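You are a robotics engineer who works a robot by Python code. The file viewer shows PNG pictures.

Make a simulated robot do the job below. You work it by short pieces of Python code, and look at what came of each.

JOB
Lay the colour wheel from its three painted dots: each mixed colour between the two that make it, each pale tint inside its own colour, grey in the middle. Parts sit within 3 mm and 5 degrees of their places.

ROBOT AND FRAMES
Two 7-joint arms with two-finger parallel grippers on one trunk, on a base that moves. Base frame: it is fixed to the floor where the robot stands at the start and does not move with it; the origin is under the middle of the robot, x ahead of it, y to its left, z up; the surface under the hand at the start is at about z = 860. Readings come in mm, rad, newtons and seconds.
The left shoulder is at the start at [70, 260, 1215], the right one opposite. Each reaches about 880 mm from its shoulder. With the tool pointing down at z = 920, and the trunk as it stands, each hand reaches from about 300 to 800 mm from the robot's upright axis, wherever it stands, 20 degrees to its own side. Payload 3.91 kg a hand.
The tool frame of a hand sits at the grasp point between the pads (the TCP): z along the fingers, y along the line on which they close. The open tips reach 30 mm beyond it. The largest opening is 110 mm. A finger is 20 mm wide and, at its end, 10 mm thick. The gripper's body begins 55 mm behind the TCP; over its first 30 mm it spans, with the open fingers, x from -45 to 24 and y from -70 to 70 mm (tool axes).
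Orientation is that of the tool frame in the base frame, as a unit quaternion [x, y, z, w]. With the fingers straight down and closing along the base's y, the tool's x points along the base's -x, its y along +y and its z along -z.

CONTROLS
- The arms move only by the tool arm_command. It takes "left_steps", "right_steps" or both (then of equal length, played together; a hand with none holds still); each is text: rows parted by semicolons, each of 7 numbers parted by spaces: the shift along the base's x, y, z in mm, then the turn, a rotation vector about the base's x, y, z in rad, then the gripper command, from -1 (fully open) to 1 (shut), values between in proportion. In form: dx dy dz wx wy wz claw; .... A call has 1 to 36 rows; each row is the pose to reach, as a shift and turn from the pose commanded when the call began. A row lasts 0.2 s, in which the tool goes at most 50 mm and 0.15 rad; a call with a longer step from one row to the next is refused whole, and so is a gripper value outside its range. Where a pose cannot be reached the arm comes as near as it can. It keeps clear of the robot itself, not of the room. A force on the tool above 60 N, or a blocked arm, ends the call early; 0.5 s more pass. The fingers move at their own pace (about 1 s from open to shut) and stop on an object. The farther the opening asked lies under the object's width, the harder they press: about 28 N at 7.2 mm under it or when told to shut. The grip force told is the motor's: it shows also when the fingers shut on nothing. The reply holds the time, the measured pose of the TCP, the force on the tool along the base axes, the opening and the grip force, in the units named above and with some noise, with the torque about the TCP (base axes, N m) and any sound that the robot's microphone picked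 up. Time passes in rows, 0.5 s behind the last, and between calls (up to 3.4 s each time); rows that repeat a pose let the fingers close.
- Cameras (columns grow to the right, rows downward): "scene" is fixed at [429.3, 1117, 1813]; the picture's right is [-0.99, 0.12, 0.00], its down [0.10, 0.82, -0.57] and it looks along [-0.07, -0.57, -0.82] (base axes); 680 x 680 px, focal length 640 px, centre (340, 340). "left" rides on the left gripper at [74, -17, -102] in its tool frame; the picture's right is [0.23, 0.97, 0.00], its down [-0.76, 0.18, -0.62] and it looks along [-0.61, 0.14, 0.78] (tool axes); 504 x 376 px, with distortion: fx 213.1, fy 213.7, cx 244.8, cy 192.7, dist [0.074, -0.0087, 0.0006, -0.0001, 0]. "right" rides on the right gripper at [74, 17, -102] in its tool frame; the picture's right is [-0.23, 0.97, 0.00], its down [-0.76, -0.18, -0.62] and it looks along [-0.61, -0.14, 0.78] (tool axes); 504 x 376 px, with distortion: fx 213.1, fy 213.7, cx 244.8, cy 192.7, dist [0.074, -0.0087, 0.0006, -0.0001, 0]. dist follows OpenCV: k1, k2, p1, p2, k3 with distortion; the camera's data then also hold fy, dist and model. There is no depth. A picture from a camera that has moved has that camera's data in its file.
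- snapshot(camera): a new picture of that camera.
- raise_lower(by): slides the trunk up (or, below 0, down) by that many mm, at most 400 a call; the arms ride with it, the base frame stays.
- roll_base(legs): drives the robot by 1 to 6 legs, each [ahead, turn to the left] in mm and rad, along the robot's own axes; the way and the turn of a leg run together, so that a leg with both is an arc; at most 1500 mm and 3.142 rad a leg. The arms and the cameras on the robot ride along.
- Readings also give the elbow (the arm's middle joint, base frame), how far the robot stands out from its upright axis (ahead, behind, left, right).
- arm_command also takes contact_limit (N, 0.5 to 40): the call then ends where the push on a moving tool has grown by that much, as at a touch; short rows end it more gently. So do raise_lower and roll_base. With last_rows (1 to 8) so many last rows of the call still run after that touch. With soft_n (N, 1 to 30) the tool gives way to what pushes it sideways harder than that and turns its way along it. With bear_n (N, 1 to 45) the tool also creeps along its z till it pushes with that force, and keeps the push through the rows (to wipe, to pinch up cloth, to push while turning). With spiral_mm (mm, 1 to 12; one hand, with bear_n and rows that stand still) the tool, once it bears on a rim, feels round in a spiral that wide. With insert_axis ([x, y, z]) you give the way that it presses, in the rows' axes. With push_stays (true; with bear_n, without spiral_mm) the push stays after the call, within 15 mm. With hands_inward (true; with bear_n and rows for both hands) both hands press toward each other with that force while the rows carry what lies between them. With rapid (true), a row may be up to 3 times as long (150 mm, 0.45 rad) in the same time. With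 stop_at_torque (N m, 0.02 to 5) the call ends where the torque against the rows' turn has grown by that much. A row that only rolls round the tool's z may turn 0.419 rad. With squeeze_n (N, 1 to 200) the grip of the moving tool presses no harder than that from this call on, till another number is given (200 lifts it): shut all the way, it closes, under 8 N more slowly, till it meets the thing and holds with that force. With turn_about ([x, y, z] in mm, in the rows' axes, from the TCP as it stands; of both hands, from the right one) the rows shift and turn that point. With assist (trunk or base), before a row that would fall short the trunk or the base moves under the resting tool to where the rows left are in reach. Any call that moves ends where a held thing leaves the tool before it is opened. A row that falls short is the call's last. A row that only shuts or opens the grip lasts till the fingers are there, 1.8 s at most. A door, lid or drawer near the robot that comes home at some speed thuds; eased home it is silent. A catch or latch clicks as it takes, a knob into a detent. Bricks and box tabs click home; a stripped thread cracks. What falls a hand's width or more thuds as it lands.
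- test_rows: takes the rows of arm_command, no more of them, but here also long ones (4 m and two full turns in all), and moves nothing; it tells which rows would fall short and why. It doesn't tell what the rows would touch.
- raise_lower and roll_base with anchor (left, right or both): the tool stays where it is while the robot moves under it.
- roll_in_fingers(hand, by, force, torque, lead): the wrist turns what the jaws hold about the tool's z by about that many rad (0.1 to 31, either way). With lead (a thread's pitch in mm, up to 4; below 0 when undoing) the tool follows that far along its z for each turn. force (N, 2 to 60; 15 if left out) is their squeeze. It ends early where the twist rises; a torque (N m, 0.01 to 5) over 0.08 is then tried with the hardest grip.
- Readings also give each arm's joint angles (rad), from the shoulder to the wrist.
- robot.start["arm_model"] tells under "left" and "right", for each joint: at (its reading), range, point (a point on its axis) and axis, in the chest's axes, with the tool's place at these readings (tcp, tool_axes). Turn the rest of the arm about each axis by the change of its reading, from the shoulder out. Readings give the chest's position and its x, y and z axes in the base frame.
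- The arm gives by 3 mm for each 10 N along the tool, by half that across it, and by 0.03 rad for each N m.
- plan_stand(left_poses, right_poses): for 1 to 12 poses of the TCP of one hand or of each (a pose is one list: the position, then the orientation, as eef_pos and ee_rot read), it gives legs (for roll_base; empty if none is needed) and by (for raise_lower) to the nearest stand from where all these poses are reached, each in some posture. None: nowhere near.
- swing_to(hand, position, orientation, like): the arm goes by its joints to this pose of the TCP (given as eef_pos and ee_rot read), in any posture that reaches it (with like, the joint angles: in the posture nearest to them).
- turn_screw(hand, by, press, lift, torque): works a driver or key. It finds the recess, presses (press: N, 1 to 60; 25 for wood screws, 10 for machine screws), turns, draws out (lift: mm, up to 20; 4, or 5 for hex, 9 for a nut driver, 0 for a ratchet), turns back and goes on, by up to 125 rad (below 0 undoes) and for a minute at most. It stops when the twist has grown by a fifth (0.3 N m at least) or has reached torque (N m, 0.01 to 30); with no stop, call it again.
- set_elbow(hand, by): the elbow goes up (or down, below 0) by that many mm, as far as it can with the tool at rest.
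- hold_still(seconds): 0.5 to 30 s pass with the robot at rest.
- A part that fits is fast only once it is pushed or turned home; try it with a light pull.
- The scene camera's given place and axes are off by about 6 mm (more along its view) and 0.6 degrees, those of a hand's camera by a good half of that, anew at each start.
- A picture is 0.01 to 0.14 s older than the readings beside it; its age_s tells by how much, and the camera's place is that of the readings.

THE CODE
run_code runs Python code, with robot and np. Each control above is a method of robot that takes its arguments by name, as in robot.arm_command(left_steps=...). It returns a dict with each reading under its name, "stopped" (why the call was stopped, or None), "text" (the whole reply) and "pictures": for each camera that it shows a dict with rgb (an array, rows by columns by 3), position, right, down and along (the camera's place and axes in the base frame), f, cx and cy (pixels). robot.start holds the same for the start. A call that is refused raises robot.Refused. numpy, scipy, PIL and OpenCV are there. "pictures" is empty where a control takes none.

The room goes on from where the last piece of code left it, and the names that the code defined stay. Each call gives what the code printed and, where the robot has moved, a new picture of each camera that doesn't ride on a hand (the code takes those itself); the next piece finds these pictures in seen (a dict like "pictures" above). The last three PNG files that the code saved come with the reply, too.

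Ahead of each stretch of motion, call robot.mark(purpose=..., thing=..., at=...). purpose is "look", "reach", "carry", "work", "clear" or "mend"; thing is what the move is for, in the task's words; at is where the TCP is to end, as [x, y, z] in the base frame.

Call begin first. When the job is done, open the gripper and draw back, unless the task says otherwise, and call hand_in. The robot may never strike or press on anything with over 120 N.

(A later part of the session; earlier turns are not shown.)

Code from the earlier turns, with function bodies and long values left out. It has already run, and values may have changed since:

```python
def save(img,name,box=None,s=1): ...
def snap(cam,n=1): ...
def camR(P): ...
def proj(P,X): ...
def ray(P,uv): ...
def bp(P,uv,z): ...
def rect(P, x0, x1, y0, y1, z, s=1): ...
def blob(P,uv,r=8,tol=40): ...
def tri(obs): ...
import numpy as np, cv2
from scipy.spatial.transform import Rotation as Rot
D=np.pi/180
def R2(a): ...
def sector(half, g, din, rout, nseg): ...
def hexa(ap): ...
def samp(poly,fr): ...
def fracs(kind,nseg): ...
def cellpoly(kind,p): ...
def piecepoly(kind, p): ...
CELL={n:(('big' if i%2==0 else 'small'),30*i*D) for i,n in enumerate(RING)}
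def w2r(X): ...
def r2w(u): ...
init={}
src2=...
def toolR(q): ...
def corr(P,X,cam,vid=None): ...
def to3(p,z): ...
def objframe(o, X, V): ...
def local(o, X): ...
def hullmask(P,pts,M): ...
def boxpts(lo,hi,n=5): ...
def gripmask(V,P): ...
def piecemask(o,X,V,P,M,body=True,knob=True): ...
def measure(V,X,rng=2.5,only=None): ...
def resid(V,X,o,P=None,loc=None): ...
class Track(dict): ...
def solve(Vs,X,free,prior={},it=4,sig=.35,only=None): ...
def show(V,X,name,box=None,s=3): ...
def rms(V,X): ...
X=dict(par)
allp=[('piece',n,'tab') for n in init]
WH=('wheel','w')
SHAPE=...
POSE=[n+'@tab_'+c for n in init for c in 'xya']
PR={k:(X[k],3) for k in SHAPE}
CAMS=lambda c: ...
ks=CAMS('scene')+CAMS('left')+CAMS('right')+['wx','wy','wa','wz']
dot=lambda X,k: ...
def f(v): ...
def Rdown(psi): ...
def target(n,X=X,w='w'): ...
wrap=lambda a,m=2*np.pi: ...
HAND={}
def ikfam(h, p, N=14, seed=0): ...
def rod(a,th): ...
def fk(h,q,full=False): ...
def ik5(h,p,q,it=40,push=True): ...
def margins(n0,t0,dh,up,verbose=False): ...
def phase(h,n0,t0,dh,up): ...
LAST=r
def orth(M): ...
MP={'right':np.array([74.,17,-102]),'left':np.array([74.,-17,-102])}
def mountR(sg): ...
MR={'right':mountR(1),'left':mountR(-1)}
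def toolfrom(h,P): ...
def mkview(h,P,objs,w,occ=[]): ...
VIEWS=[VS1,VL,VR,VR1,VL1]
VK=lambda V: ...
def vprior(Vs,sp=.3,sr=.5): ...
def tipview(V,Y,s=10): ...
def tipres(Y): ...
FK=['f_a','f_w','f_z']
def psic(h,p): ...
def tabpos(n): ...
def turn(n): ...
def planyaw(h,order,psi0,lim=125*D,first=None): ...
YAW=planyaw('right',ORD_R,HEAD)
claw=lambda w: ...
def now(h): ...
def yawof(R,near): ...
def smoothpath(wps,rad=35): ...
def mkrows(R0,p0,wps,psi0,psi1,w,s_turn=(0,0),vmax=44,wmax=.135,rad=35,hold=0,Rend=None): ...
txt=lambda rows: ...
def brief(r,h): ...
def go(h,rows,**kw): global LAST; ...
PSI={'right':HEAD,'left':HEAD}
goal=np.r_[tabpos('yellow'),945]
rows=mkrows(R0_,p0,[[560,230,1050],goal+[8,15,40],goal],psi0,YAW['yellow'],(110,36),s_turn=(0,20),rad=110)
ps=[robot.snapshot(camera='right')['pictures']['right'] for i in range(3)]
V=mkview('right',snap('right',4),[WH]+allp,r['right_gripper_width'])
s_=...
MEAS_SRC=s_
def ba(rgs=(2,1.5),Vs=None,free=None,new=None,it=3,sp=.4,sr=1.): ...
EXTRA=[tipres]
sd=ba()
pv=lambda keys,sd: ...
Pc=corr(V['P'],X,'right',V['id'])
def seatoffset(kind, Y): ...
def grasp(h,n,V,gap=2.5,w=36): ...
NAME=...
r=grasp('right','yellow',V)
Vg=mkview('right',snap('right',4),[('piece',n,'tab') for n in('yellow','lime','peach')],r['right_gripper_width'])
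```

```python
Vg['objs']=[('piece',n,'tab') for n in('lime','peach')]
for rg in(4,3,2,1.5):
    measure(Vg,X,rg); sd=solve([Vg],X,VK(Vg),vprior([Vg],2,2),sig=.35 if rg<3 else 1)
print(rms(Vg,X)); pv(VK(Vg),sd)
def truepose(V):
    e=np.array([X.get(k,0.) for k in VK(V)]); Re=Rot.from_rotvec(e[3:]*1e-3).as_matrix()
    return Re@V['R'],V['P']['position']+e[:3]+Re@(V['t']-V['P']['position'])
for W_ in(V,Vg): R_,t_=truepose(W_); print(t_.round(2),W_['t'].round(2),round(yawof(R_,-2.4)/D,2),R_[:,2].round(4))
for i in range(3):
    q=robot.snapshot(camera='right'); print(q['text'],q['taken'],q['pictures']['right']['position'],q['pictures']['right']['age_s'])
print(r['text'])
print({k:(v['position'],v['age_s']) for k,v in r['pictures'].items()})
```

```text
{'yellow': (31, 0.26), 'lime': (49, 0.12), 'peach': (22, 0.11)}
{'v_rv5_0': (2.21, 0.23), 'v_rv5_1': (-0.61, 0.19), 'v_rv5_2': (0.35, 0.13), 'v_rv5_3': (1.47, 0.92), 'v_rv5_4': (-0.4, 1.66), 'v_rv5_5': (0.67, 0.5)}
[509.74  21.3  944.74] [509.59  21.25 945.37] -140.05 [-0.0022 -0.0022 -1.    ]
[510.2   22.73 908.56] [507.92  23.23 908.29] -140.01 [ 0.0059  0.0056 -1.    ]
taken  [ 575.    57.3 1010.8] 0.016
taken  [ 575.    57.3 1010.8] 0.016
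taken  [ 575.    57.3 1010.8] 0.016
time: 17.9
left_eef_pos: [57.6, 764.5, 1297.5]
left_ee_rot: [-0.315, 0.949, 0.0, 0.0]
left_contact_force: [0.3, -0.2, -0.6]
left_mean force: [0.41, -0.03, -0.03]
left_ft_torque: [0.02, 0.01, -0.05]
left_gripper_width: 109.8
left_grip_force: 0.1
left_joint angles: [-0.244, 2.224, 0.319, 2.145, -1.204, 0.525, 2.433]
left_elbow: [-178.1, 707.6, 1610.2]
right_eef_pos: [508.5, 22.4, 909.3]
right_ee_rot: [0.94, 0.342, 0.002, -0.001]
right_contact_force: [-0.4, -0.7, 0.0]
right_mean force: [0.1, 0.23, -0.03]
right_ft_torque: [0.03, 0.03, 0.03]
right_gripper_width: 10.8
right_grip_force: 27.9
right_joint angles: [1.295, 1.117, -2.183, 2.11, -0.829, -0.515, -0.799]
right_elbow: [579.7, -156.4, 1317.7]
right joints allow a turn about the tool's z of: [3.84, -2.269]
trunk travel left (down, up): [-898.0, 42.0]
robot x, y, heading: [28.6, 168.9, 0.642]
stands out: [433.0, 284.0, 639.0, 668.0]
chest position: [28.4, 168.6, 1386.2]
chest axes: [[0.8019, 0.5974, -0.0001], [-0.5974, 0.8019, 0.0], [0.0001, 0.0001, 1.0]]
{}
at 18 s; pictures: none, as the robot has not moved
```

```python
def tp(V,Y):
    e=np.array([Y.get(k,0.) for k in VK(V)]); Re=Rot.from_rotvec(e[3:]*1e-3).as_matrix()
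    return Re@V['R'],V['P']['position']+e[:3]+Re@(V['t']-V['P']['position'])
def objframe(o,Y,V):
    if o[0]=='wheel':
        k=o[1]; return rod([0,0,1],Y[k+'a']),np.array([Y[k+'x'],Y[k+'y'],Y['wz']])
    n,where=o[1],o[2]; k=n+'@'+where
    if where.startswith('hand'):
        R=Rot.from_rotvec([Y[k+'_rx']*1e-3,Y[k+'_ry']*1e-3,0]).as_matrix()@np.diag([-1.,1,-1])@rod([0,0,1],Y[k+'_a'])
        Rt,tt=tp(V,Y); return Rt@R,Rt@np.array([Y[k+'_x'],Y[k+'_y'],Y[k+'_z']])+tt
    return rod([0,0,1],Y[k+'_a']),np.array([Y[k+'_x'],Y[k+'_y'],Y['pz'] if where.startswith('tab') else Y['qz']])
def gripmask(V,P):
    M=np.zeros(P['rgb'].shape[:2],np.uint8)
    if V['cam']=='scene': return M
    w=V['w']/2; Rt,tt=tp(V,X)
    for sg in(1,-1):
        for lo,hi in(([-10.2,w-.3,0],[10.2,w+10,30.2]),([-10.2,w-.3,-30],[10.2,w+16,8]),([-11,w-.3,-60],[11,w+23,-20])):
            hullmask(P,(boxpts(lo,hi)*[1,sg,1])@Rt.T+tt,M)
    for y in np.arange(-75,75,10): hullmask(P,boxpts([-45,y,-85],[24.3,y+10,-54.8])@Rt.T+tt,M)
    M[300:]=1
    return M
STATE={n:'tab' for n in init}   # where each piece is
WKEY=['w']
def objs_now(): return [('wheel',WKEY[0])]+[('piece',n,s_) for n,s_ in STATE.items()]
CP={}; CPSI={'right':-140*D}; CTILT={'right':np.array([.003,-.003,0]),'left':np.zeros(3)}
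def look(h,nshots=3):
    P=snap(h,nshots); Rc,tc=toolfrom(h,P)
    # best guess of the tool: both readings and the commanded pose
    t=(tc+np.array(LAST[h+'_eef_pos']))/2
    if h in CP and np.linalg.norm(CP[h]-t)<3.5: t=.5*t+.5*CP[h]
    R=orth(Rc+toolR(LAST[h+'_ee_rot']))
    P['position']=t+R@MP[h]; P['right'],P['down'],P['along']=MR[h]@R.T
    return mkview(h,P,[o for o in objs_now() if o[0]=='wheel' or not o[2].startswith('hand') or HAND[o[1]]==h],LAST[h+'_gripper_width'])
def fitview(V,free=[],prior={},rgs=(4,3,2,1.5),sp=1.,sr=1.5):
    for rg in rgs:
        measure(V,X,rg); sd=solve([V],X,VK(V)+free,{**vprior([V],sp,sr),**prior},it=3,sig=.35 if rg<3 else 1)
    return sd
HK=lambda n,w='hand':[f'{n}@{w}_{c}' for c in('x','y','z','a','rx','ry')]
def inhand(h,n,pos,psi,where='hand'):
    # first guess from where the piece lay and where the hand closed
    R=Rdown(psi); k0=n+'@'+STATE[n]; d=R.T@(np.array([X[k0+'_x'],X[k0+'_y'],X['pz'] if STATE[n].startswith('tab') else X['qz']])-pos); k=HK(n,where)
    X.update(zip(k,[d[0],0,d[2],X[k0+'_a']-psi,0,0])); STATE[n]=where
    PR.update(zip(k,[(d[0],1.),(0,.6),(d[2],.5),(X[k[3]],.05),(0,8),(0,8)]))
def mv(h,wps,psi1,w,extra=[],test=False,kw={},**k):
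    R0_=Rot.from_rotvec(-CTILT[h]).as_matrix()@Rdown(CPSI[h])
    rows=mkrows(R0_,CP[h],wps,CPSI[h],psi1,w,**k)
    rows=rows+[np.r_[rows[-1][:6],claw(e)] for e in extra]
    if test: return len(rows),robot.test_rows(**{h+'_steps':txt(rows)})['text']
    r=go(h,rows,**kw); CP[h]=np.array(wps[-1],float); CPSI[h]=psi1; CTILT[h]=np.zeros(3); return r
CP['right']=tp(Vg,X)[1]
inhand('right','yellow',CP['right'],CPSI['right']); Vg['objs']=objs_now(); Vg['m']={}
sd=fitview(Vg,HK('yellow'),PR,sp=2,sr=2); print(rms(Vg,X)); pv(HK('yellow')+VK(Vg),sd); show(Vg,X,'a.png',(0,30,504,250))
X['qz']=X['wz']+6
def seatpose(n):
    kind,a=CELL[n]; w=WKEY[0]; a=a+X[w+'a']; return np.array([X[w+'x'],X[w+'y']])+R2(a)@[seatoffset(kind,X)[0],0],a
ZC=968.
def carryplan(h,n,above=4.):
    T,a=seatpose(n); k=HK(n,STATE[n]); psi=CPSI[h]+wrap(a-X[k[3]]-CPSI[h],60*D if n=='grey' else 2*np.pi)
    g=np.r_[T,X['wz']+above+X['pt']]-Rdown(psi)@[X[k[0]],X[k[1]],X[k[2]]]
    return [np.r_[CP[h][:2],ZC],np.r_[g[:2],ZC],g],psi
wps,psi=carryplan('right','yellow'); print(wps,psi/D)
print(mv('right',wps,psi,0,test=True,s_turn=(30,35),rad=25))
```

```text
{'lime': (48, 0.08), 'yellow': (28, 0.07), 'peach': (26, 0.05)}
{'yellow@hand_x': (-0.49, 0.14), 'yellow@hand_y': (-0.24, 0.1), 'yellow@hand_z': (32.01, 0.22), 'yellow@hand_a': (2.96, 0.0), 'yellow@hand_rx': (-1.11, 7.26), 'yellow@hand_ry': (-1.07, 7.1), 'v_rv5_0': (2.13, 0.23), 'v_rv5_1': (-0.21, 0.23), 'v_rv5_2': (0.19, 0.14), 'v_rv5_3': (-0.02, 1.02), 'v_rv5_4': (-0.08, 1.67), 'v_rv5_5': (1.1, 0.53)}
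[array([510.20192326,  22.72761943, 968.        ]), array([627.76077957, 401.98634   , 968.        ]), array([627.76077957, 401.98634   , 932.08902628])] -151.55901079783433
(13, 'every row is in reach')
at 18 s; pictures: scene, a.png
```

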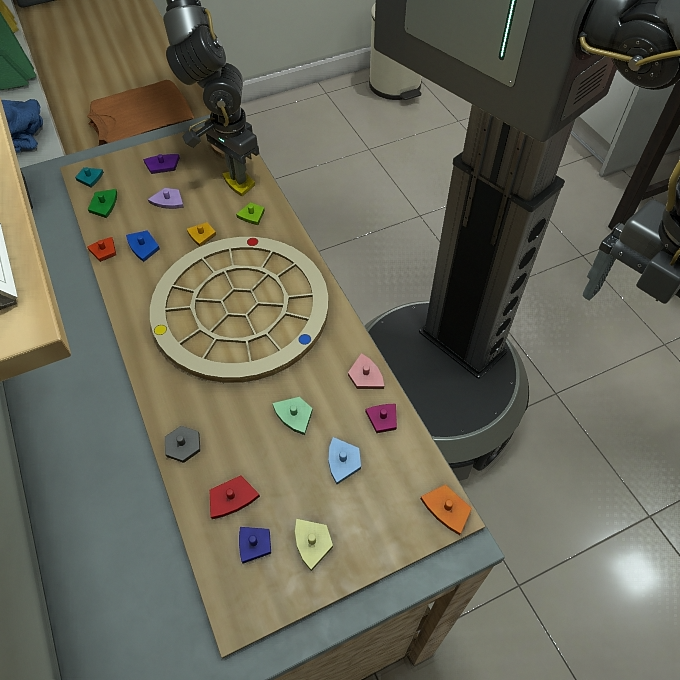

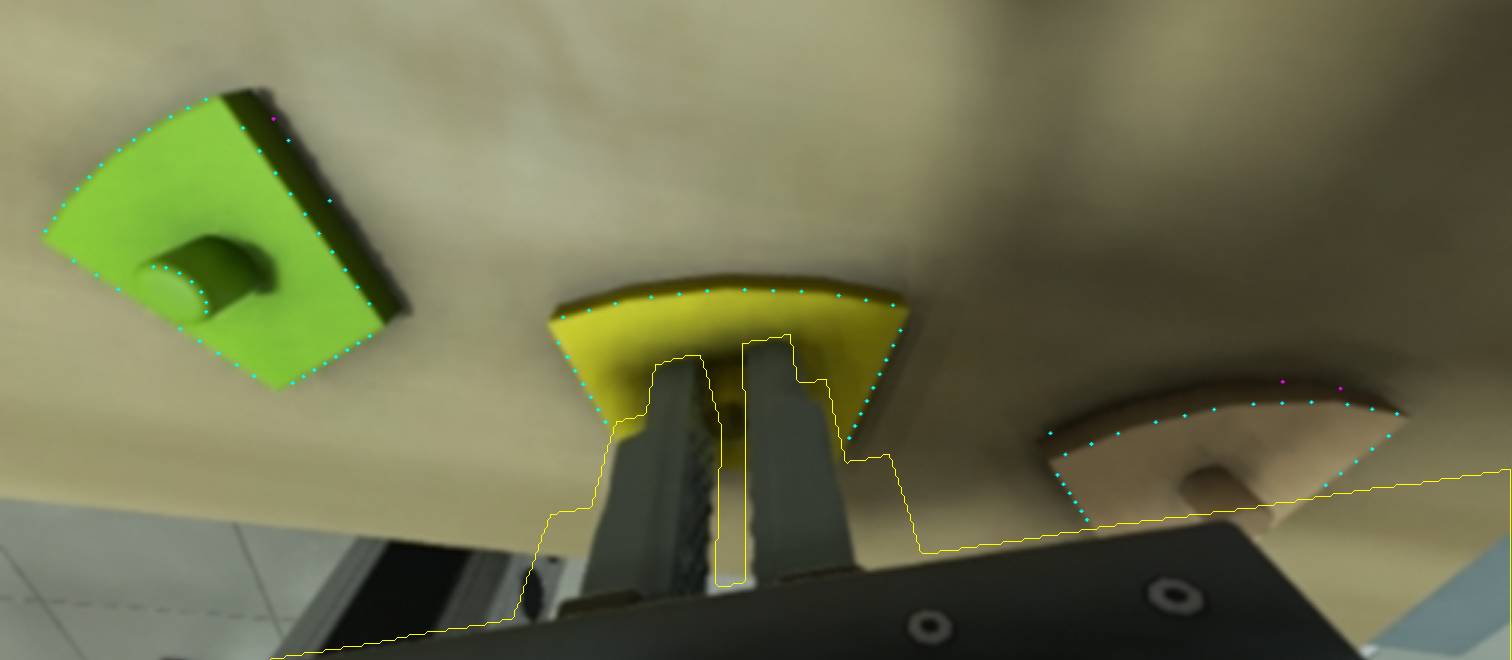

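```python
def mkrows(R0,p0,wps,psi0,psi1,w,s_turn=(0,0),vmax=44,wmax=.135,rad=30,hold=0,v0=12,v1=5):
    pts,s_=smoothpath([p0]+list(wps),rad); a,b=s_turn[0],s_[-1]-s_turn[1]
    u=np.clip((s_-a)/max(b-a,1e-6),0,1); dpsi=psi1-psi0
    e=.12; uu=np.where(u<e,u*u/(2*e),np.where(u>1-e,1-e-(1-u)**2/(2*e),u-e/2))/(1-e); u=uu
    sm=(s_[1:]+s_[:-1])/2; v=np.minimum(vmax,np.minimum(v0+.6*sm,v1+.55*(s_[-1]-sm)))
    dt=np.maximum(np.diff(s_)/v,abs(dpsi)*np.diff(u)/wmax); T=np.r_[0,np.cumsum(dt)]
    N=max(int(np.ceil(T[-1])),2); rows=[]
    tilt=Rot.from_matrix(Rdown(psi1)@(rod([0,0,1],dpsi)@R0).T).as_rotvec()
    for k in range(N):
        t=T[-1]*(k+1)/N
        p=np.array([np.interp(t,T,pts[:,j]) for j in range(3)]); uk=np.interp(t,T,u)
        rv=(Rot.from_rotvec(tilt*t/T[-1])*Rot.from_rotvec([0,0,dpsi*uk])).as_rotvec()
        cl=claw(w) if np.isscalar(w) else claw(w[0]+(w[1]-w[0])*min(1,(k+1)/max(1,N*.6)))
        rows.append(np.r_[p-p0,rv,cl])
    return rows+[rows[-1]]*hold
CTILT['right']=np.array([-.0023,.0028,0]); VIEWS.append(Vg)
wps,psi=carryplan('right','yellow',5.)
robot.mark(purpose='carry',thing=NAME['yellow'],at=[float(v) for v in wps[-1]-[0,0,9]])
r=mv('right',wps,psi,0,s_turn=(30,35))
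V=look('right'); sd=fitview(V,HK('yellow'),PR); print(rms(V,X)); pv(HK('yellow')+VK(V),sd)
R_,t_=tp(V,X); print('true',t_.round(2),'cmd',CP['right'].round(2),yawof(R_,psi)/D,psi/D,R_[:,2].round(4))
show(V,X,'a.png',(0,0,504,250))
```

```text
t 21.1 stop None pos [626.4, 402.6, 933.2] F [-0.6, 0.0, -0.5] T [0.02, 0.01, 0.03] w 10.8 gf 27.7 q [1.391, 0.127, -2.044, 0.885, -1.068, 0.162, -0.586] chz 1388.2
  > right joints allow a turn about the tool's z of: [4.189, -2.793]
{'w': (151, 0.12), 'yellow': (26, 0.09), 'mint': (35, 0.11)}
{'yellow@hand_x': (-0.58, 0.21), 'yellow@hand_y': (-0.33, 0.11), 'yellow@hand_z': (32.56, 0.25), 'yellow@hand_a': (2.95, 0.01), 'yellow@hand_rx': (-1.12, 7.41), 'yellow@hand_ry': (-0.78, 7.29), 'v_rv6_0': (1.61, 0.15), 'v_rv6_1': (-0.04, 0.15), 'v_rv6_2': (0.5, 0.16), 'v_rv6_3': (-0.84, 0.78), 'v_rv6_4': (-0.87, 1.03), 'v_rv6_5': (1.88, 0.39)}
true [628.78 401.72 933.36] cmd [627.76 401.99 933.09] -151.42155877201319 -151.55901079783433 [-2.e-04  2.e-04 -1.e+00]
at 21 s; pictures: scene, a.png
```

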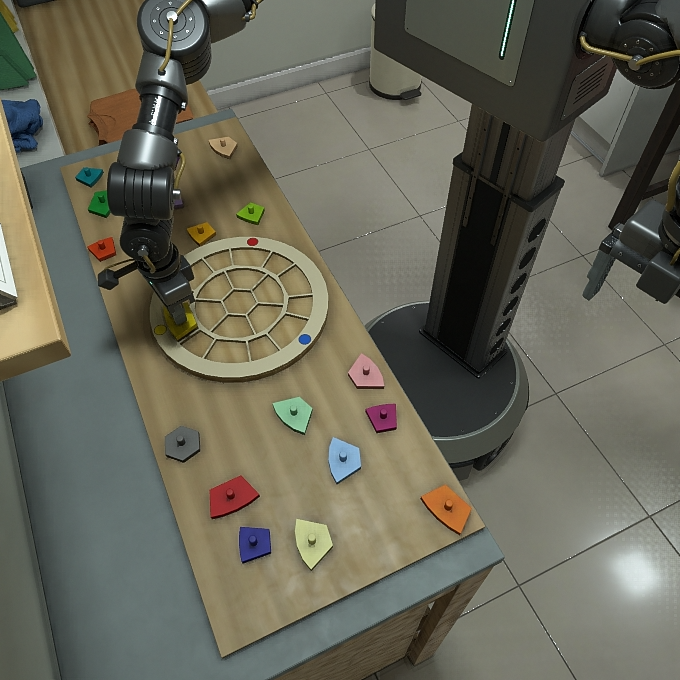

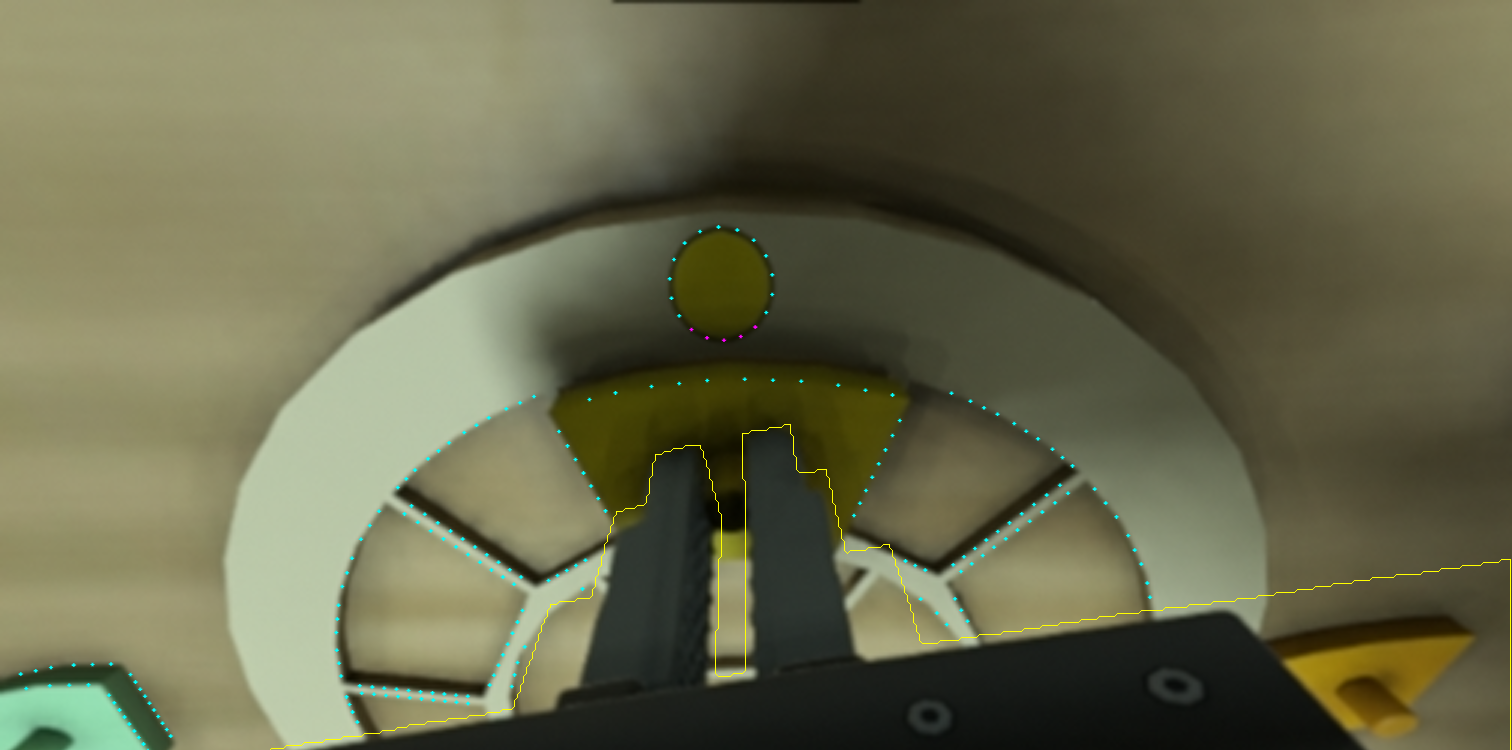

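```python
VIEWS.append(V); FREE=SHAPE+POSE+ks+['pz']+FK+HK('yellow')
sd=ba((1.5,1.5),free=FREE,sp=.8,sr=1.3)
pv(SHAPE+ks+['pz']+FK+HK('yellow'),sd)
for W_ in VIEWS: print(np.round([X.get(k,0) for k in VK(W_)],2))
print({k:np.round(seatoffset(k,X),2) for k in('big','small','tint','hex')})
def seaterr(V,n):
    R,t=objframe(('piece',n,STATE[n]),X,V); T,a=seatpose(n)
    return T-t[:2],wrap(a-np.arctan2(R[1,0],R[0,0]),60*D if n=='grey' else 2*np.pi),t[2]-X['pt']-X['wz']
print(seaterr(V,'yellow'))
# overlay of the cells at the rib top and 3, 5 mm under it
Pc=corr(V['P'],X,'right',V['id']); s=8; box=(105,120,215,240)
im=cv2.resize(Pc['rgb'][box[1]:box[3],box[0]:box[2]],None,fx=s,fy=s,interpolation=cv2.INTER_CUBIC)
R,t=objframe(WH,X,V)
for n in('lime','green','teal'):
    kind,a=CELL[n]; q=samp(cellpoly(kind,X),fracs(kind,4))[0]@R2(a).T
    for dz,col in((0,(0,255,255)),(-3,(255,0,0)),(-5,(255,255,0))):
        for u in proj(Pc,to3(q,dz)@R.T+t): cv2.circle(im,tuple(np.round((u-box[:2]+.5)*s-.5).astype(int).tolist()),2,col,-1)
save(im,'a.png')
```

```text
{'half': (18.01, 0.01), 'w_g': (1.86, 0.02), 'w_dbig': (87.13, 0.09), 'w_dsmall': (89.65, 0.1), 'w_rout': (135.96, 0.13), 'w_dtint': (31.22, 0.06), 'w_rtint': (82.55, 0.09), 'w_hex': (27.49, 0.06), 'w_dot': (150.65, 0.15), 'w_dr': (11.24, 0.04), 'p_g': (2.05, 0.16), 'p_dbig': (87.3, 0.62), 'p_dsmall': (89.71, 0.63), 'p_rout': (135.07, 0.63), 'p_dtint': (31.32, 0.33), 'p_rtint': (81.76, 0.32), 'p_hex': (27.47, 0.09), 'k_big': (111.59, 0.64), 'k_small': (113.43, 0.64), 'k_tint': (58.39, 0.35), 'kr': (5.15, 0.09), 'kh': (15.86, 0.14), 'pt': (9.63, 0.13), 'c_scene_0': (5.41, 1.06), 'c_scene_1': (-1.73, 0.7), 'c_scene_2': (-5.21, 1.17), 'c_scene_3': (1.91, 0.42), 'c_scene_4': (1.16, 0.76), 'c_scene_5': (-8.61, 0.88), 'c_left_0': (0.13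, 0.24), 'c_left_1': (-1.56, 0.37), 'c_left_2': (8.16, 0.6), 'c_left_3': (4.41, 1.13), 'c_left_4': (-5.09, 1.17), 'c_left_5': (3.21, 1.13), 'c_right_0': (1.35, 0.21), 'c_right_1': (-0.15, 0.33), 'c_right_2': (0.37, 0.46), 'c_right_3': (3.16, 0.96), 'c_right_4': (-0.82, 0.94), 'c_right_5': (4.1, 0.98), 'wx': (519.78, 0.36), 'wy': (367.59, 0.34), 'wa': (-1.78, 0.0), 'wz': (886.44, 0.6), 'pz': (876.2, 0.6), 'f_a': (9.73, 0.12), 'f_w': (55.28, 0.2), 'f_z': (30.22, 0.51), 'yellow@hand_x': (-0.4, 0.32), 'yellow@hand_y': (-0.23, 0.18), 'yellow@hand_z': (32.22, 0.43), 'yellow@hand_a': (2.95, 0.0), 'yellow@hand_rx': (-1.29, 7.09), 'yellow@hand_ry': (-1.34, 6.92)}
[0 0 0 0 0 0]
[ 0.16 -0.43  0.83 -1.07 -0.37  1.48]
[-1.    0.07  0.4   0.26 -0.49 -0.94]
[-0.81  0.77 -0.68 -1.02  0.14  0.54]
[ 0.74  0.11 -0.45  0.32 -0.18  0.01]
[-0.82  0.01 -0.7  -0.1  -0.09 -1.17]
[ 1.05 -0.21  0.15 -0.06 -0.31  0.47]
[ 0.82 -0.32  0.39 -0.79 -0.56  1.35]
{'big': array([112.11,   0.34]), 'small': array([114.01,   0.3 ]), 'tint': array([58.79,  0.38]), 'hex': array([0.  , 0.02])}
(array([-0.92523627,  0.26926068]), np.float64(-0.0017545899034612233), np.float64(4.983907881389769))
at 21 s; pictures: a.png
```

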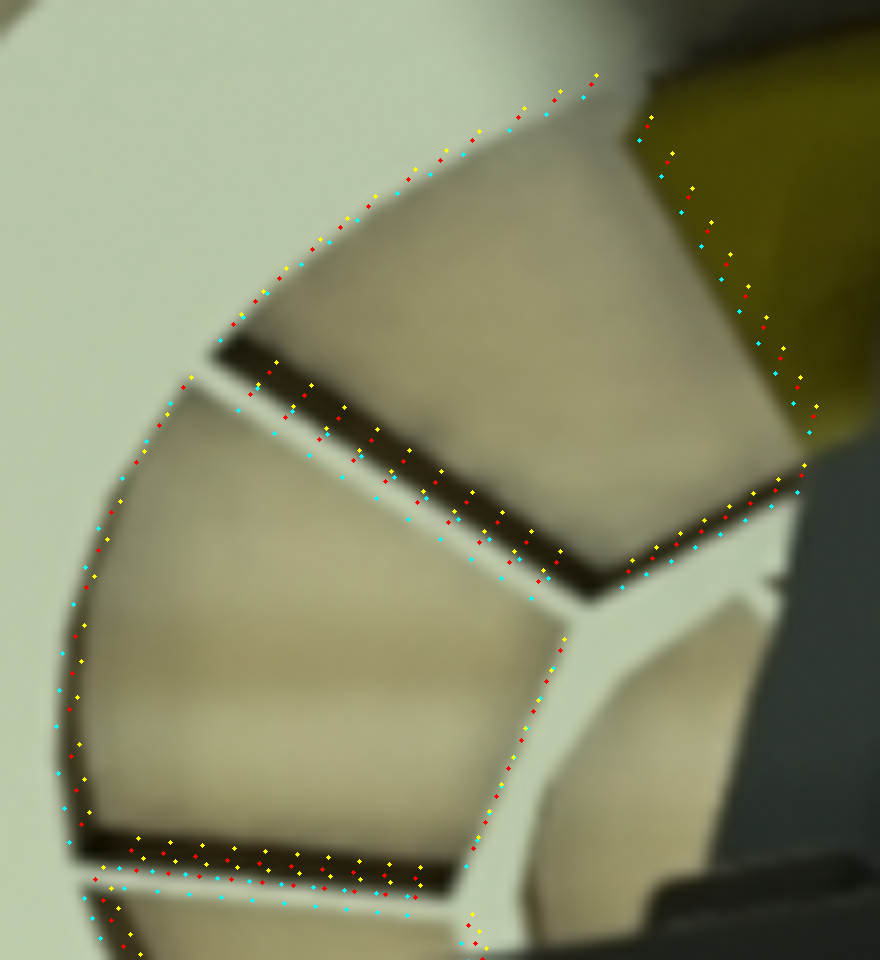

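```python
def insert(h,n,V,depth,lim=4.):
    d,da,up=seaterr(V,n); t_=tp(V,X)[1]; k=HK(n,STATE[n])
    o=Rdown(CPSI[h])@[X[k[0]],X[k[1]],0]; d=d+o[:2]-R2(da)@o[:2]
    tot=up+depth; zs=[min(1.,up*.25),max(1.,up-1.5)]; N=int(np.ceil((tot-zs[-1])/2.2)); zs+=list(np.linspace(zs[-1],tot,N+1)[1:])
    rows=[np.r_[d,-z,0,0,da,1.] for z in zs]
    print('corr',d.round(2),round(da/D,2),'up',round(up,2))
    r=go(h,rows,contact_limit=lim); CPSI[h]+=da; CP[h]=t_+np.r_[d,-tot]
    if r['stopped']: CP[h][2]=r[h+'_eef_pos'][2]
    return r
r=insert('right','yellow',V,7.5)
V2=look('right'); sd=fitview(V2,HK('yellow'),PR); print(rms(V2,X)); pv(HK('yellow')+VK(V2),sd)
print(seaterr(V2,'yellow'),tp(V2,X)[1]); show(V2,X,'a.png',(60,50,440,250),4)
```

```text
corr [-0.93  0.27] -0.1 up 4.98
t 22.8 stop None pos [626.0, 403.9, 921.8] F [0.8, 0.8, 3.1] T [-0.02, -0.05, -0.03] w 10.8 gf 28.1 q [1.368, 0.115, -2.053, 0.855, -1.051, 0.159, -0.595] chz 1388.2
  > right joints allow a turn about the tool's z of: [6.283, -2.793]
{'w': (135, 0.08), 'yellow': (27, 0.09), 'mint': (24, 0.07)}
{'yellow@hand_x': (-0.55, 0.14), 'yellow@hand_y': (-0.25, 0.1), 'yellow@hand_z': (32.64, 0.23), 'yellow@hand_a': (2.95, 0.0), 'yellow@hand_rx': (1.74, 7.33), 'yellow@hand_ry': (1.58, 7.23), 'v_rv7_0': (0.21, 0.13), 'v_rv7_1': (-0.62, 0.14), 'v_rv7_2': (0.35, 0.15), 'v_rv7_3': (-0.6, 0.76), 'v_rv7_4': (0.62, 1.04), 'v_rv7_5': (0.88, 0.41)}
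(array([0.52219526, 0.50175308]), np.float64(0.00012940808593997488), np.float64(-6.92237071532702)) [626.57723894 401.28301643 921.79122743]
at 23 s; pictures: scene, a.png
```

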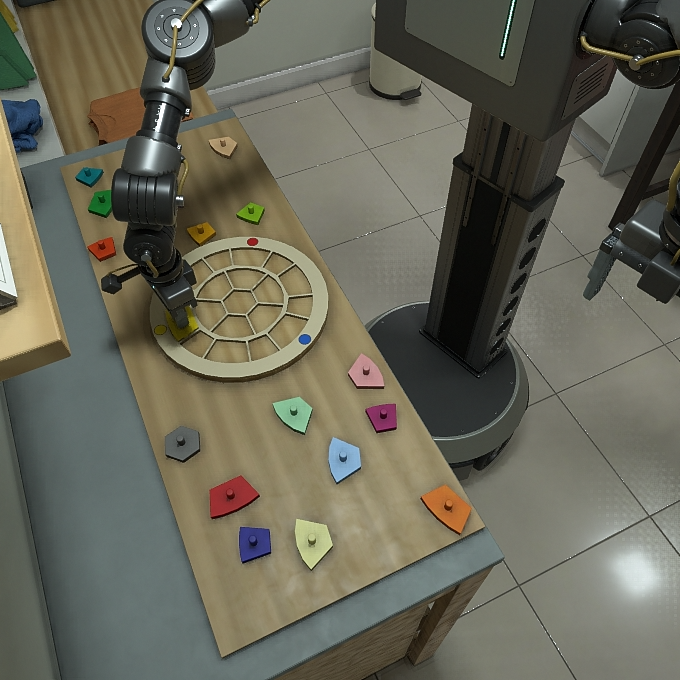

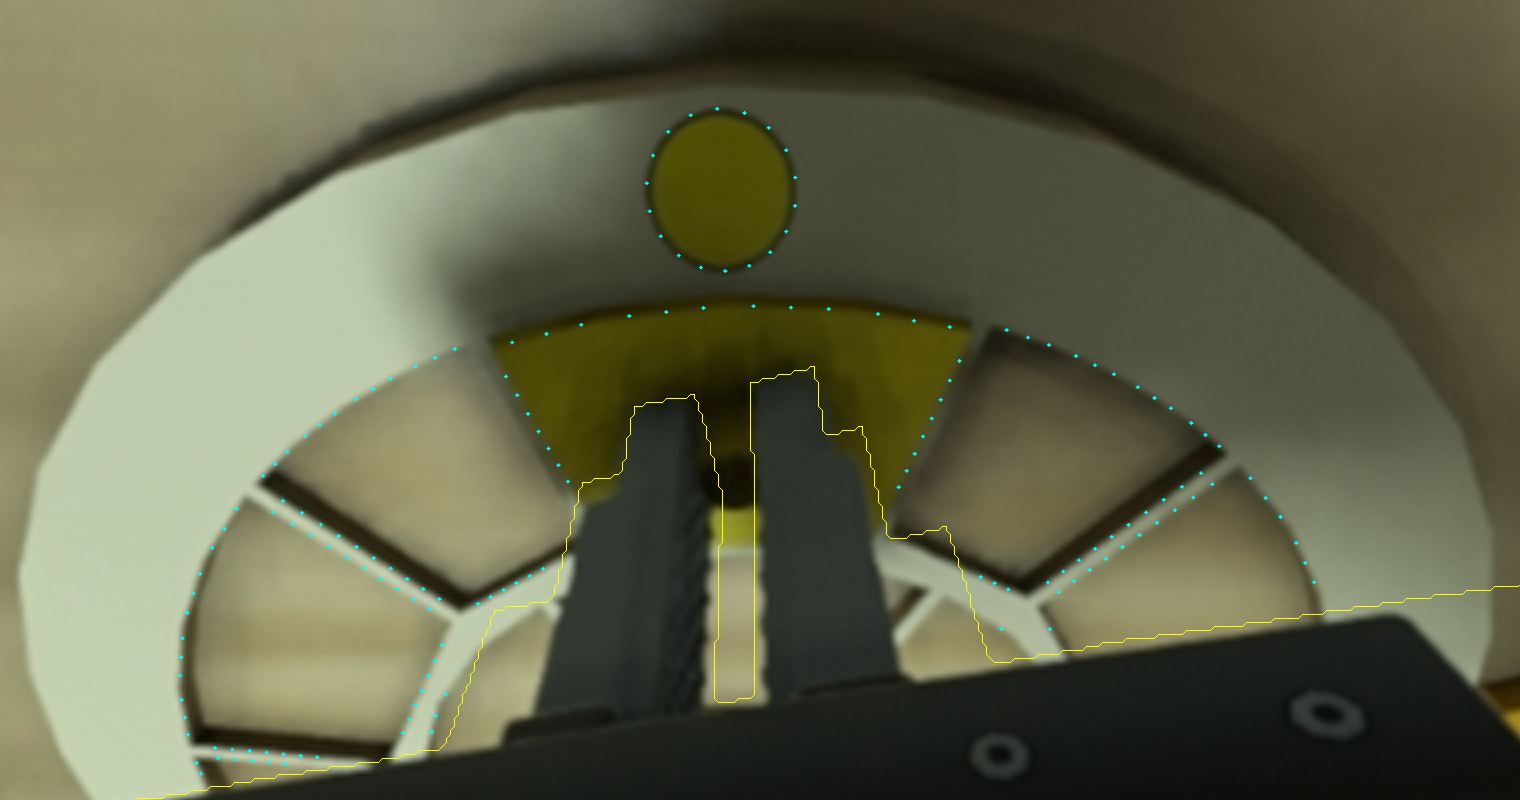

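```python
DEPTH=6.9; X['qz']=X['wz']-DEPTH+X['pt']; PR['qz']=(X['qz'],1.)
VIEWS.append(V2); HANDK=HK('yellow'); PLK=[]
def release(h,n,V,rise=26.):
    R,t=objframe(('piece',n,STATE[n]),X,V); k=[f'{n}@in_{c}' for c in 'xya']
    X.update(zip(k,[t[0],t[1],np.arctan2(R[1,0],R[0,0])])); PR.update({k[0]:(t[0],1.5),k[1]:(t[1],1.5),k[2]:(X[k[2]],.04)})
    for q in k:
        if q not in PLK: PLK.append(q)
    c=claw(34); rows=[np.r_[0,0,0,0,0,0,c]]+[np.r_[0,0,z,0,0,0,c] for z in(.25*rise,.7*rise,rise)]
    robot.mark(purpose='clear',thing=NAME[n],at=[float(v) for v in CP[h]+[0,0,rise]])
    r=go(h,rows); CP[h]=CP[h]+[0,0,rise]; STATE[n]='in'; return r
ZH=936.
def approach(h,n,psi=None,test=False,zt=956.):
    psi=YAW[n] if psi is None else psi; p=tabpos(n); d=np.r_[p-CP[h][:2],0]; d/=np.linalg.norm(d)
    wps=[np.r_[CP[h][:2],zt]+d*25,np.r_[p,zt]-d*25,np.r_[p,ZH]]
    k=dict(s_turn=(0,10),v0=22,v1=12)
    N,t=mv(h,wps,psi,34,test=True,**k)
    if test or 'every row' not in t: print(N,t); return None
    robot.mark(purpose='reach',thing=NAME[n],at=[float(v) for v in np.r_[p,X['pz']+32.5]])
    r=mv(h,wps,psi,34,**k)
    V=look(h); key=[f'{n}@{STATE[n]}_{c}' for c in 'xya']
    sd=fitview(V,key,{key[0]:(X[key[0]],.7),key[1]:(X[key[1]],.7),key[2]:(X[key[2]],.03)}); VIEWS.append(V)
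    t_=tp(V,X)[1]; print(rms(V,X),'true-cmd',(t_-CP[h]).round(2),'piece moved',(tabpos(n)-p).round(2)); CP[h]=t_
    return V
r=release('right','yellow',V2)
Vc=look('right'); sd=fitview(Vc,PLK[-3:],PR); VIEWS.append(Vc); print(rms(Vc,X),seaterr(Vc,'yellow'),(tp(Vc,X)[1]-CP['right']).round(2)); CP['right']=tp(Vc,X)[1]
show(Vc,X,'a.png',(60,30,440,250),3)
V=approach('right','blue')
if V: show(V,X,'b.png',(0,0,504,250),3)
```

```text
t 24.4 stop None pos [626.1, 402.8, 947.7] F [0.5, 0.0, 0.1] T [0.02, 0.0, -0.01] w 33.6 gf 0.0 q [1.415, 0.148, -2.023, 0.944, -1.089, 0.138, -0.562] chz 1387.0
  > right joints allow a turn about the tool's z of: [4.014, -2.793]
{'w': (165, 0.07), 'yellow': (28, 0.07), 'mint': (50, 0.12)} (array([0.49279779, 0.61103252]), np.float64(0.0006981120507081329), np.float64(-6.899999999999977)) [-0.74 -0.53  0.04]
t 26.8 stop None pos [708.7, 185.4, 936.6] F [0.8, -0.3, 0.2] T [0.0, -0.02, -0.03] w 33.6 gf 0.2 q [1.316, 0.705, -1.812, 1.234, -1.127, -0.049, 0.222] chz 1389.2
  > right joints allow a turn about the tool's z of: [2.967, -3.491]
{'redorange': (28, 0.13), 'blue': (26, 0.19), 'lavender': (38, 0.3), 'amber': (16, 0.36)} true-cmd [-0.55 -1.05 -1.32] piece moved [-0.22 -0.29]
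at 27 s; pictures: scene, a.png, b.png
```

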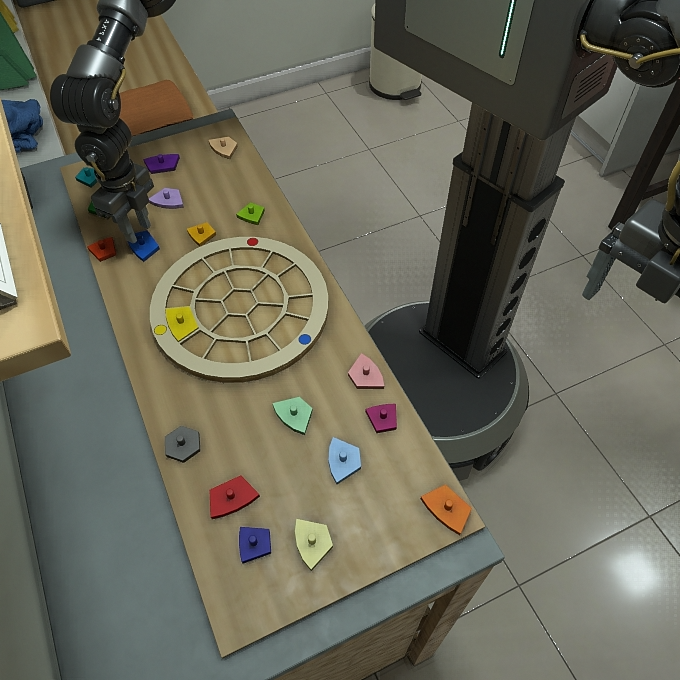

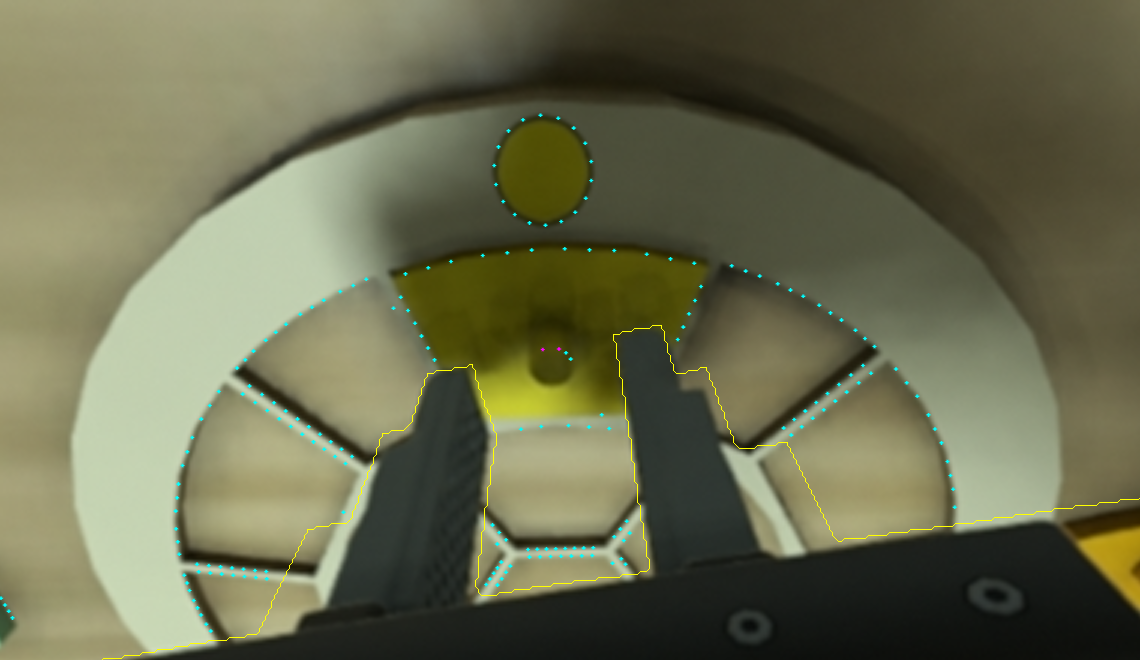

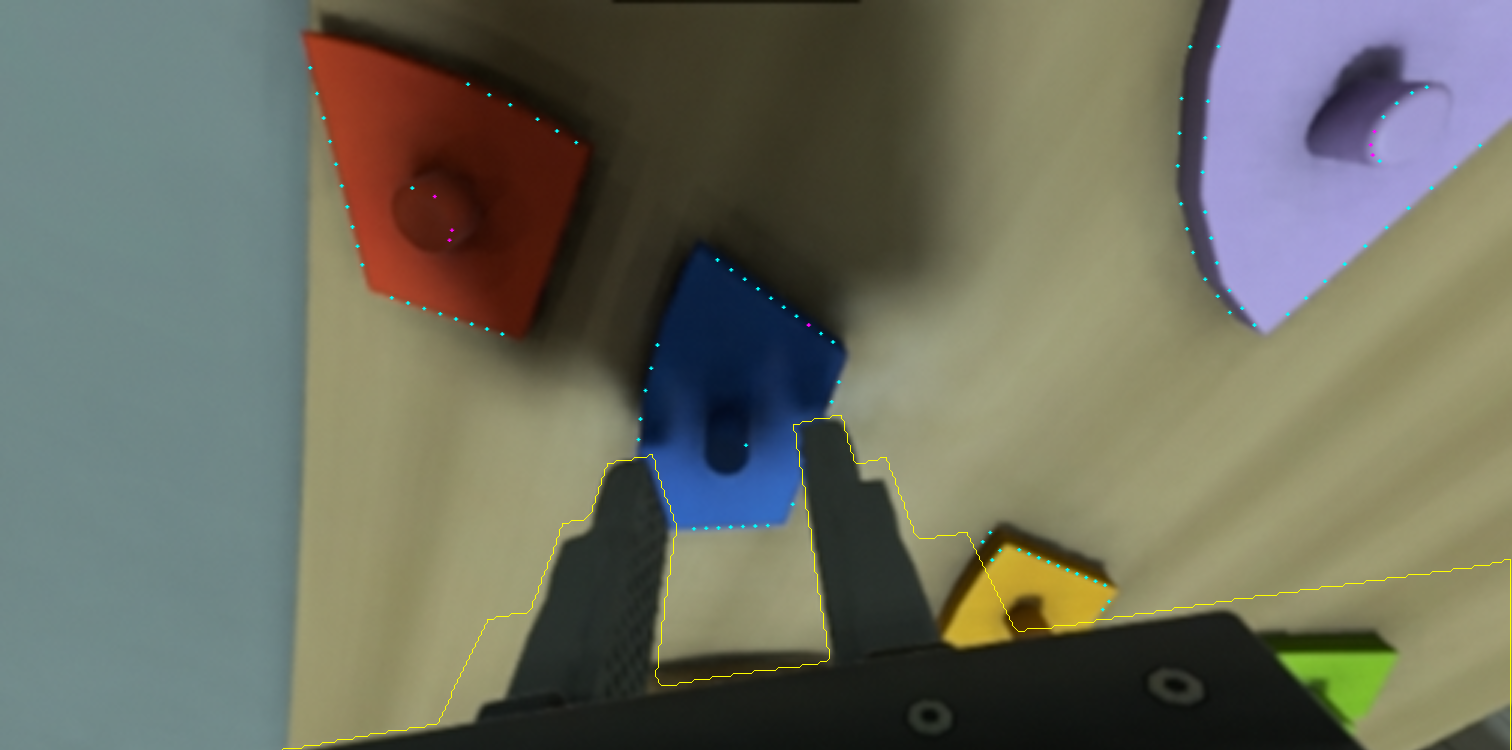

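```python
s_=MEAS_SRC.replace("gj[k]>(3 if cl[i]==4 else 4)","gj[k]>(5 if cl[i]==4 else max(1.3,.02*np.linalg.norm(prof[j,k])))").replace("min(1,gj[k]/12)*","min(1,gj[k]/(4+.035*np.linalg.norm(prof[j,k])))*")
s_=s_.replace("if cc[2]<.68*cc[0] or cc[1]<70: continue","if cc[2]<.68*cc[0] or cc[1]<45: continue")
exec(s_); MEAS_SRC=s_
def allfree(): return SHAPE+POSE+ks+['pz','qz']+FK+HANDK+PLK
for W_ in VIEWS: W_['wt']=1. if W_['id'][1]=='v' and int(W_['id'][2:])>3 else .3
sd=ba((1.5,),free=allfree(),sp=.8,sr=1.3); pv(SHAPE+ks+['pz','qz']+FK,sd)
print({k:np.round(seatoffset(k,X),2) for k in('big','small','tint','hex')}); print(rms(V,X))
CP['right']=tp(V,X)[1]
def pick(h,n,gap=2.5,where='hand'):
    k0=n+'@'+STATE[n]; goal=np.array([X[k0+'_x'],X[k0+'_y'],(X['pz'] if STATE[n].startswith('tab') else X['qz'])+30+gap])
    r=mv(h,[goal],CPSI[h],34,extra=[0],v0=9,v1=4)
    if not 8.5<r[h+'_gripper_width']<13: print('BAD GRIP'); return None
    inhand(h,n,goal,CPSI[h],where); k=HK(n,where); HANDK.extend(k)
    V=look(h); sd=fitview(V,k,PR); VIEWS.append(V); t_=tp(V,X)[1]
    print(rms(V,X),'true-cmd',(t_-CP[h]).round(2),'in hand',np.round([X[q] for q in k],2),'dyaw',round((X[k[3]]-PR[k[3]][0])/D,2)); 
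    if len(V['m'])>1: CP[h]=t_
    return V
def carry(h,n,above=4.,via=None):
    wps,psi=carryplan(h,n,above); k=dict(s_turn=(32,35))
    if via is not None: wps=[wps[0],np.r_[via,ZC]]+wps[1:]
    N,t=mv(h,wps,psi,0,test=True,**k)
    if 'every row' not in t: print(N,t); return None
    robot.mark(purpose='carry',thing=NAME[n],at=[float(v) for v in wps[-1]-[0,0,above+DEPTH]])
    r=mv(h,wps,psi,0,**k); kk=HK(n,STATE[n]); old=np.array([X[q] for q in kk])
    V=look(h); sd=fitview(V,kk,{**PR,kk[2]:(old[2],.3)}); VIEWS.append(V); t_=tp(V,X)[1]
    print(rms(V,X),'true-cmd',(t_-CP[h]).round(2),'in hand change',(np.array([X[q] for q in kk])-old).round(3)[:4],'sd',[round(float(sd[q]),3) for q in kk[:4]],'err',seaterr(V,n)); CP[h]=t_
    return V
Vg=pick('right','blue')
if Vg:
    show(Vg,X,'a.png',(60,30,440,250),3); V=carry('right','blue')
    if V: show(V,X,'b.png',(0,0,504,250),3)
```

```text
{'half': (18.01, 0.01), 'w_g': (1.89, 0.02), 'w_dbig': (87.12, 0.1), 'w_dsmall': (89.73, 0.1), 'w_rout': (135.94, 0.13), 'w_dtint': (31.26, 0.08), 'w_rtint': (82.56, 0.1), 'w_hex': (27.5, 0.08), 'w_dot': (150.51, 0.15), 'w_dr': (11.39, 0.03), 'p_g': (1.97, 0.18), 'p_dbig': (87.35, 0.7), 'p_dsmall': (89.68, 0.71), 'p_rout': (135.14, 0.7), 'p_dtint': (31.25, 0.39), 'p_rtint': (81.78, 0.37), 'p_hex': (27.47, 0.17), 'k_big': (111.53, 0.73), 'k_small': (113.44, 0.71), 'k_tint': (58.58, 0.39), 'kr': (5.26, 0.08), 'kh': (16.0, 0.13), 'pt': (9.55, 0.11), 'c_scene_0': (4.81, 1.25), 'c_scene_1': (-1.83, 0.91), 'c_scene_2': (-6.13, 1.27), 'c_scene_3': (2.01, 0.72), 'c_scene_4': (0.58, 1.0), 'c_scene_5': (-8.33, 0.9), 'c_left_0': (0.08, 0.25), 'c_left_1': (-1.39, 0.38), 'c_left_2': (7.72, 0.59), 'c_left_3': (4.69, 1.33), 'c_left_4': (-5.51, 1.22), 'c_left_5': (3.15, 1.15), 'c_right_0': (1.35, 0.2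), 'c_right_1': (0.08, 0.32), 'c_right_2': (-0.0, 0.45), 'c_right_3': (2.91, 0.95), 'c_right_4': (-1.12, 0.88), 'c_right_5': (4.49, 0.91), 'wx': (519.8, 0.3), 'wy': (367.93, 0.28), 'wa': (-1.78, 0.0), 'wz': (886.84, 0.5), 'pz': (876.68, 0.5), 'qz': (889.03, 0.55), 'f_a': (9.74, 0.12), 'f_w': (55.35, 0.19), 'f_z': (29.97, 0.49)}
{'big': array([112.07,   0.25]), 'small': array([114.02,   0.2 ]), 'tint': array([59.04,  0.31]), 'hex': array([0.  , 0.03])}
{'redorange': (24, 0.12), 'blue': (26, 0.2), 'lavender': (38, 0.09), 'amber': (16, 0.03)}
t 28.5 stop None pos [707.5, 184.5, 910.1] F [0.3, -0.5, 1.0] T [0.01, 0.01, -0.04] w 10.9 gf 27.7 q [1.269, 0.675, -1.82, 1.166, -1.079, -0.047, 0.187] chz 1389.2
  > right joints allow a turn about the tool's z of: [3.142, -3.491]
{'redorange': (33, 0.14), 'blue': (13, 0.27), 'lavender': (25, 0.07)} true-cmd [-0.34  0.18 -0.08] in hand [ 0.66  0.45 32.59  4.23 -0.08 -0.67] dyaw -0.04
t 33.0 stop None pos [437.9, 444.7, 934.6] F [-0.1, 0.3, -0.6] T [0.01, 0.01, -0.01] w 10.9 gf 28.2 q [1.396, -0.023, -2.016, 1.344, -1.105, -0.072, -0.86] chz 1386.5
  > right joints allow a turn about the tool's z of: [4.014, -2.443]
{'w': (247, 0.15), 'blue': (19, 0.19), 'pink': (35, 0.09)} true-cmd [2.52 1.22 0.18] in hand change [-1.139 -0.545  0.252 -0.006] sd [0.141, 0.109, 0.266, 0.006] err (array([-1.64805851, -0.18254101]), np.float64(0.0062515675256631376), np.float64(3.9258107647868883))
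at 33 s; pictures: scene, a.png, b.png
```

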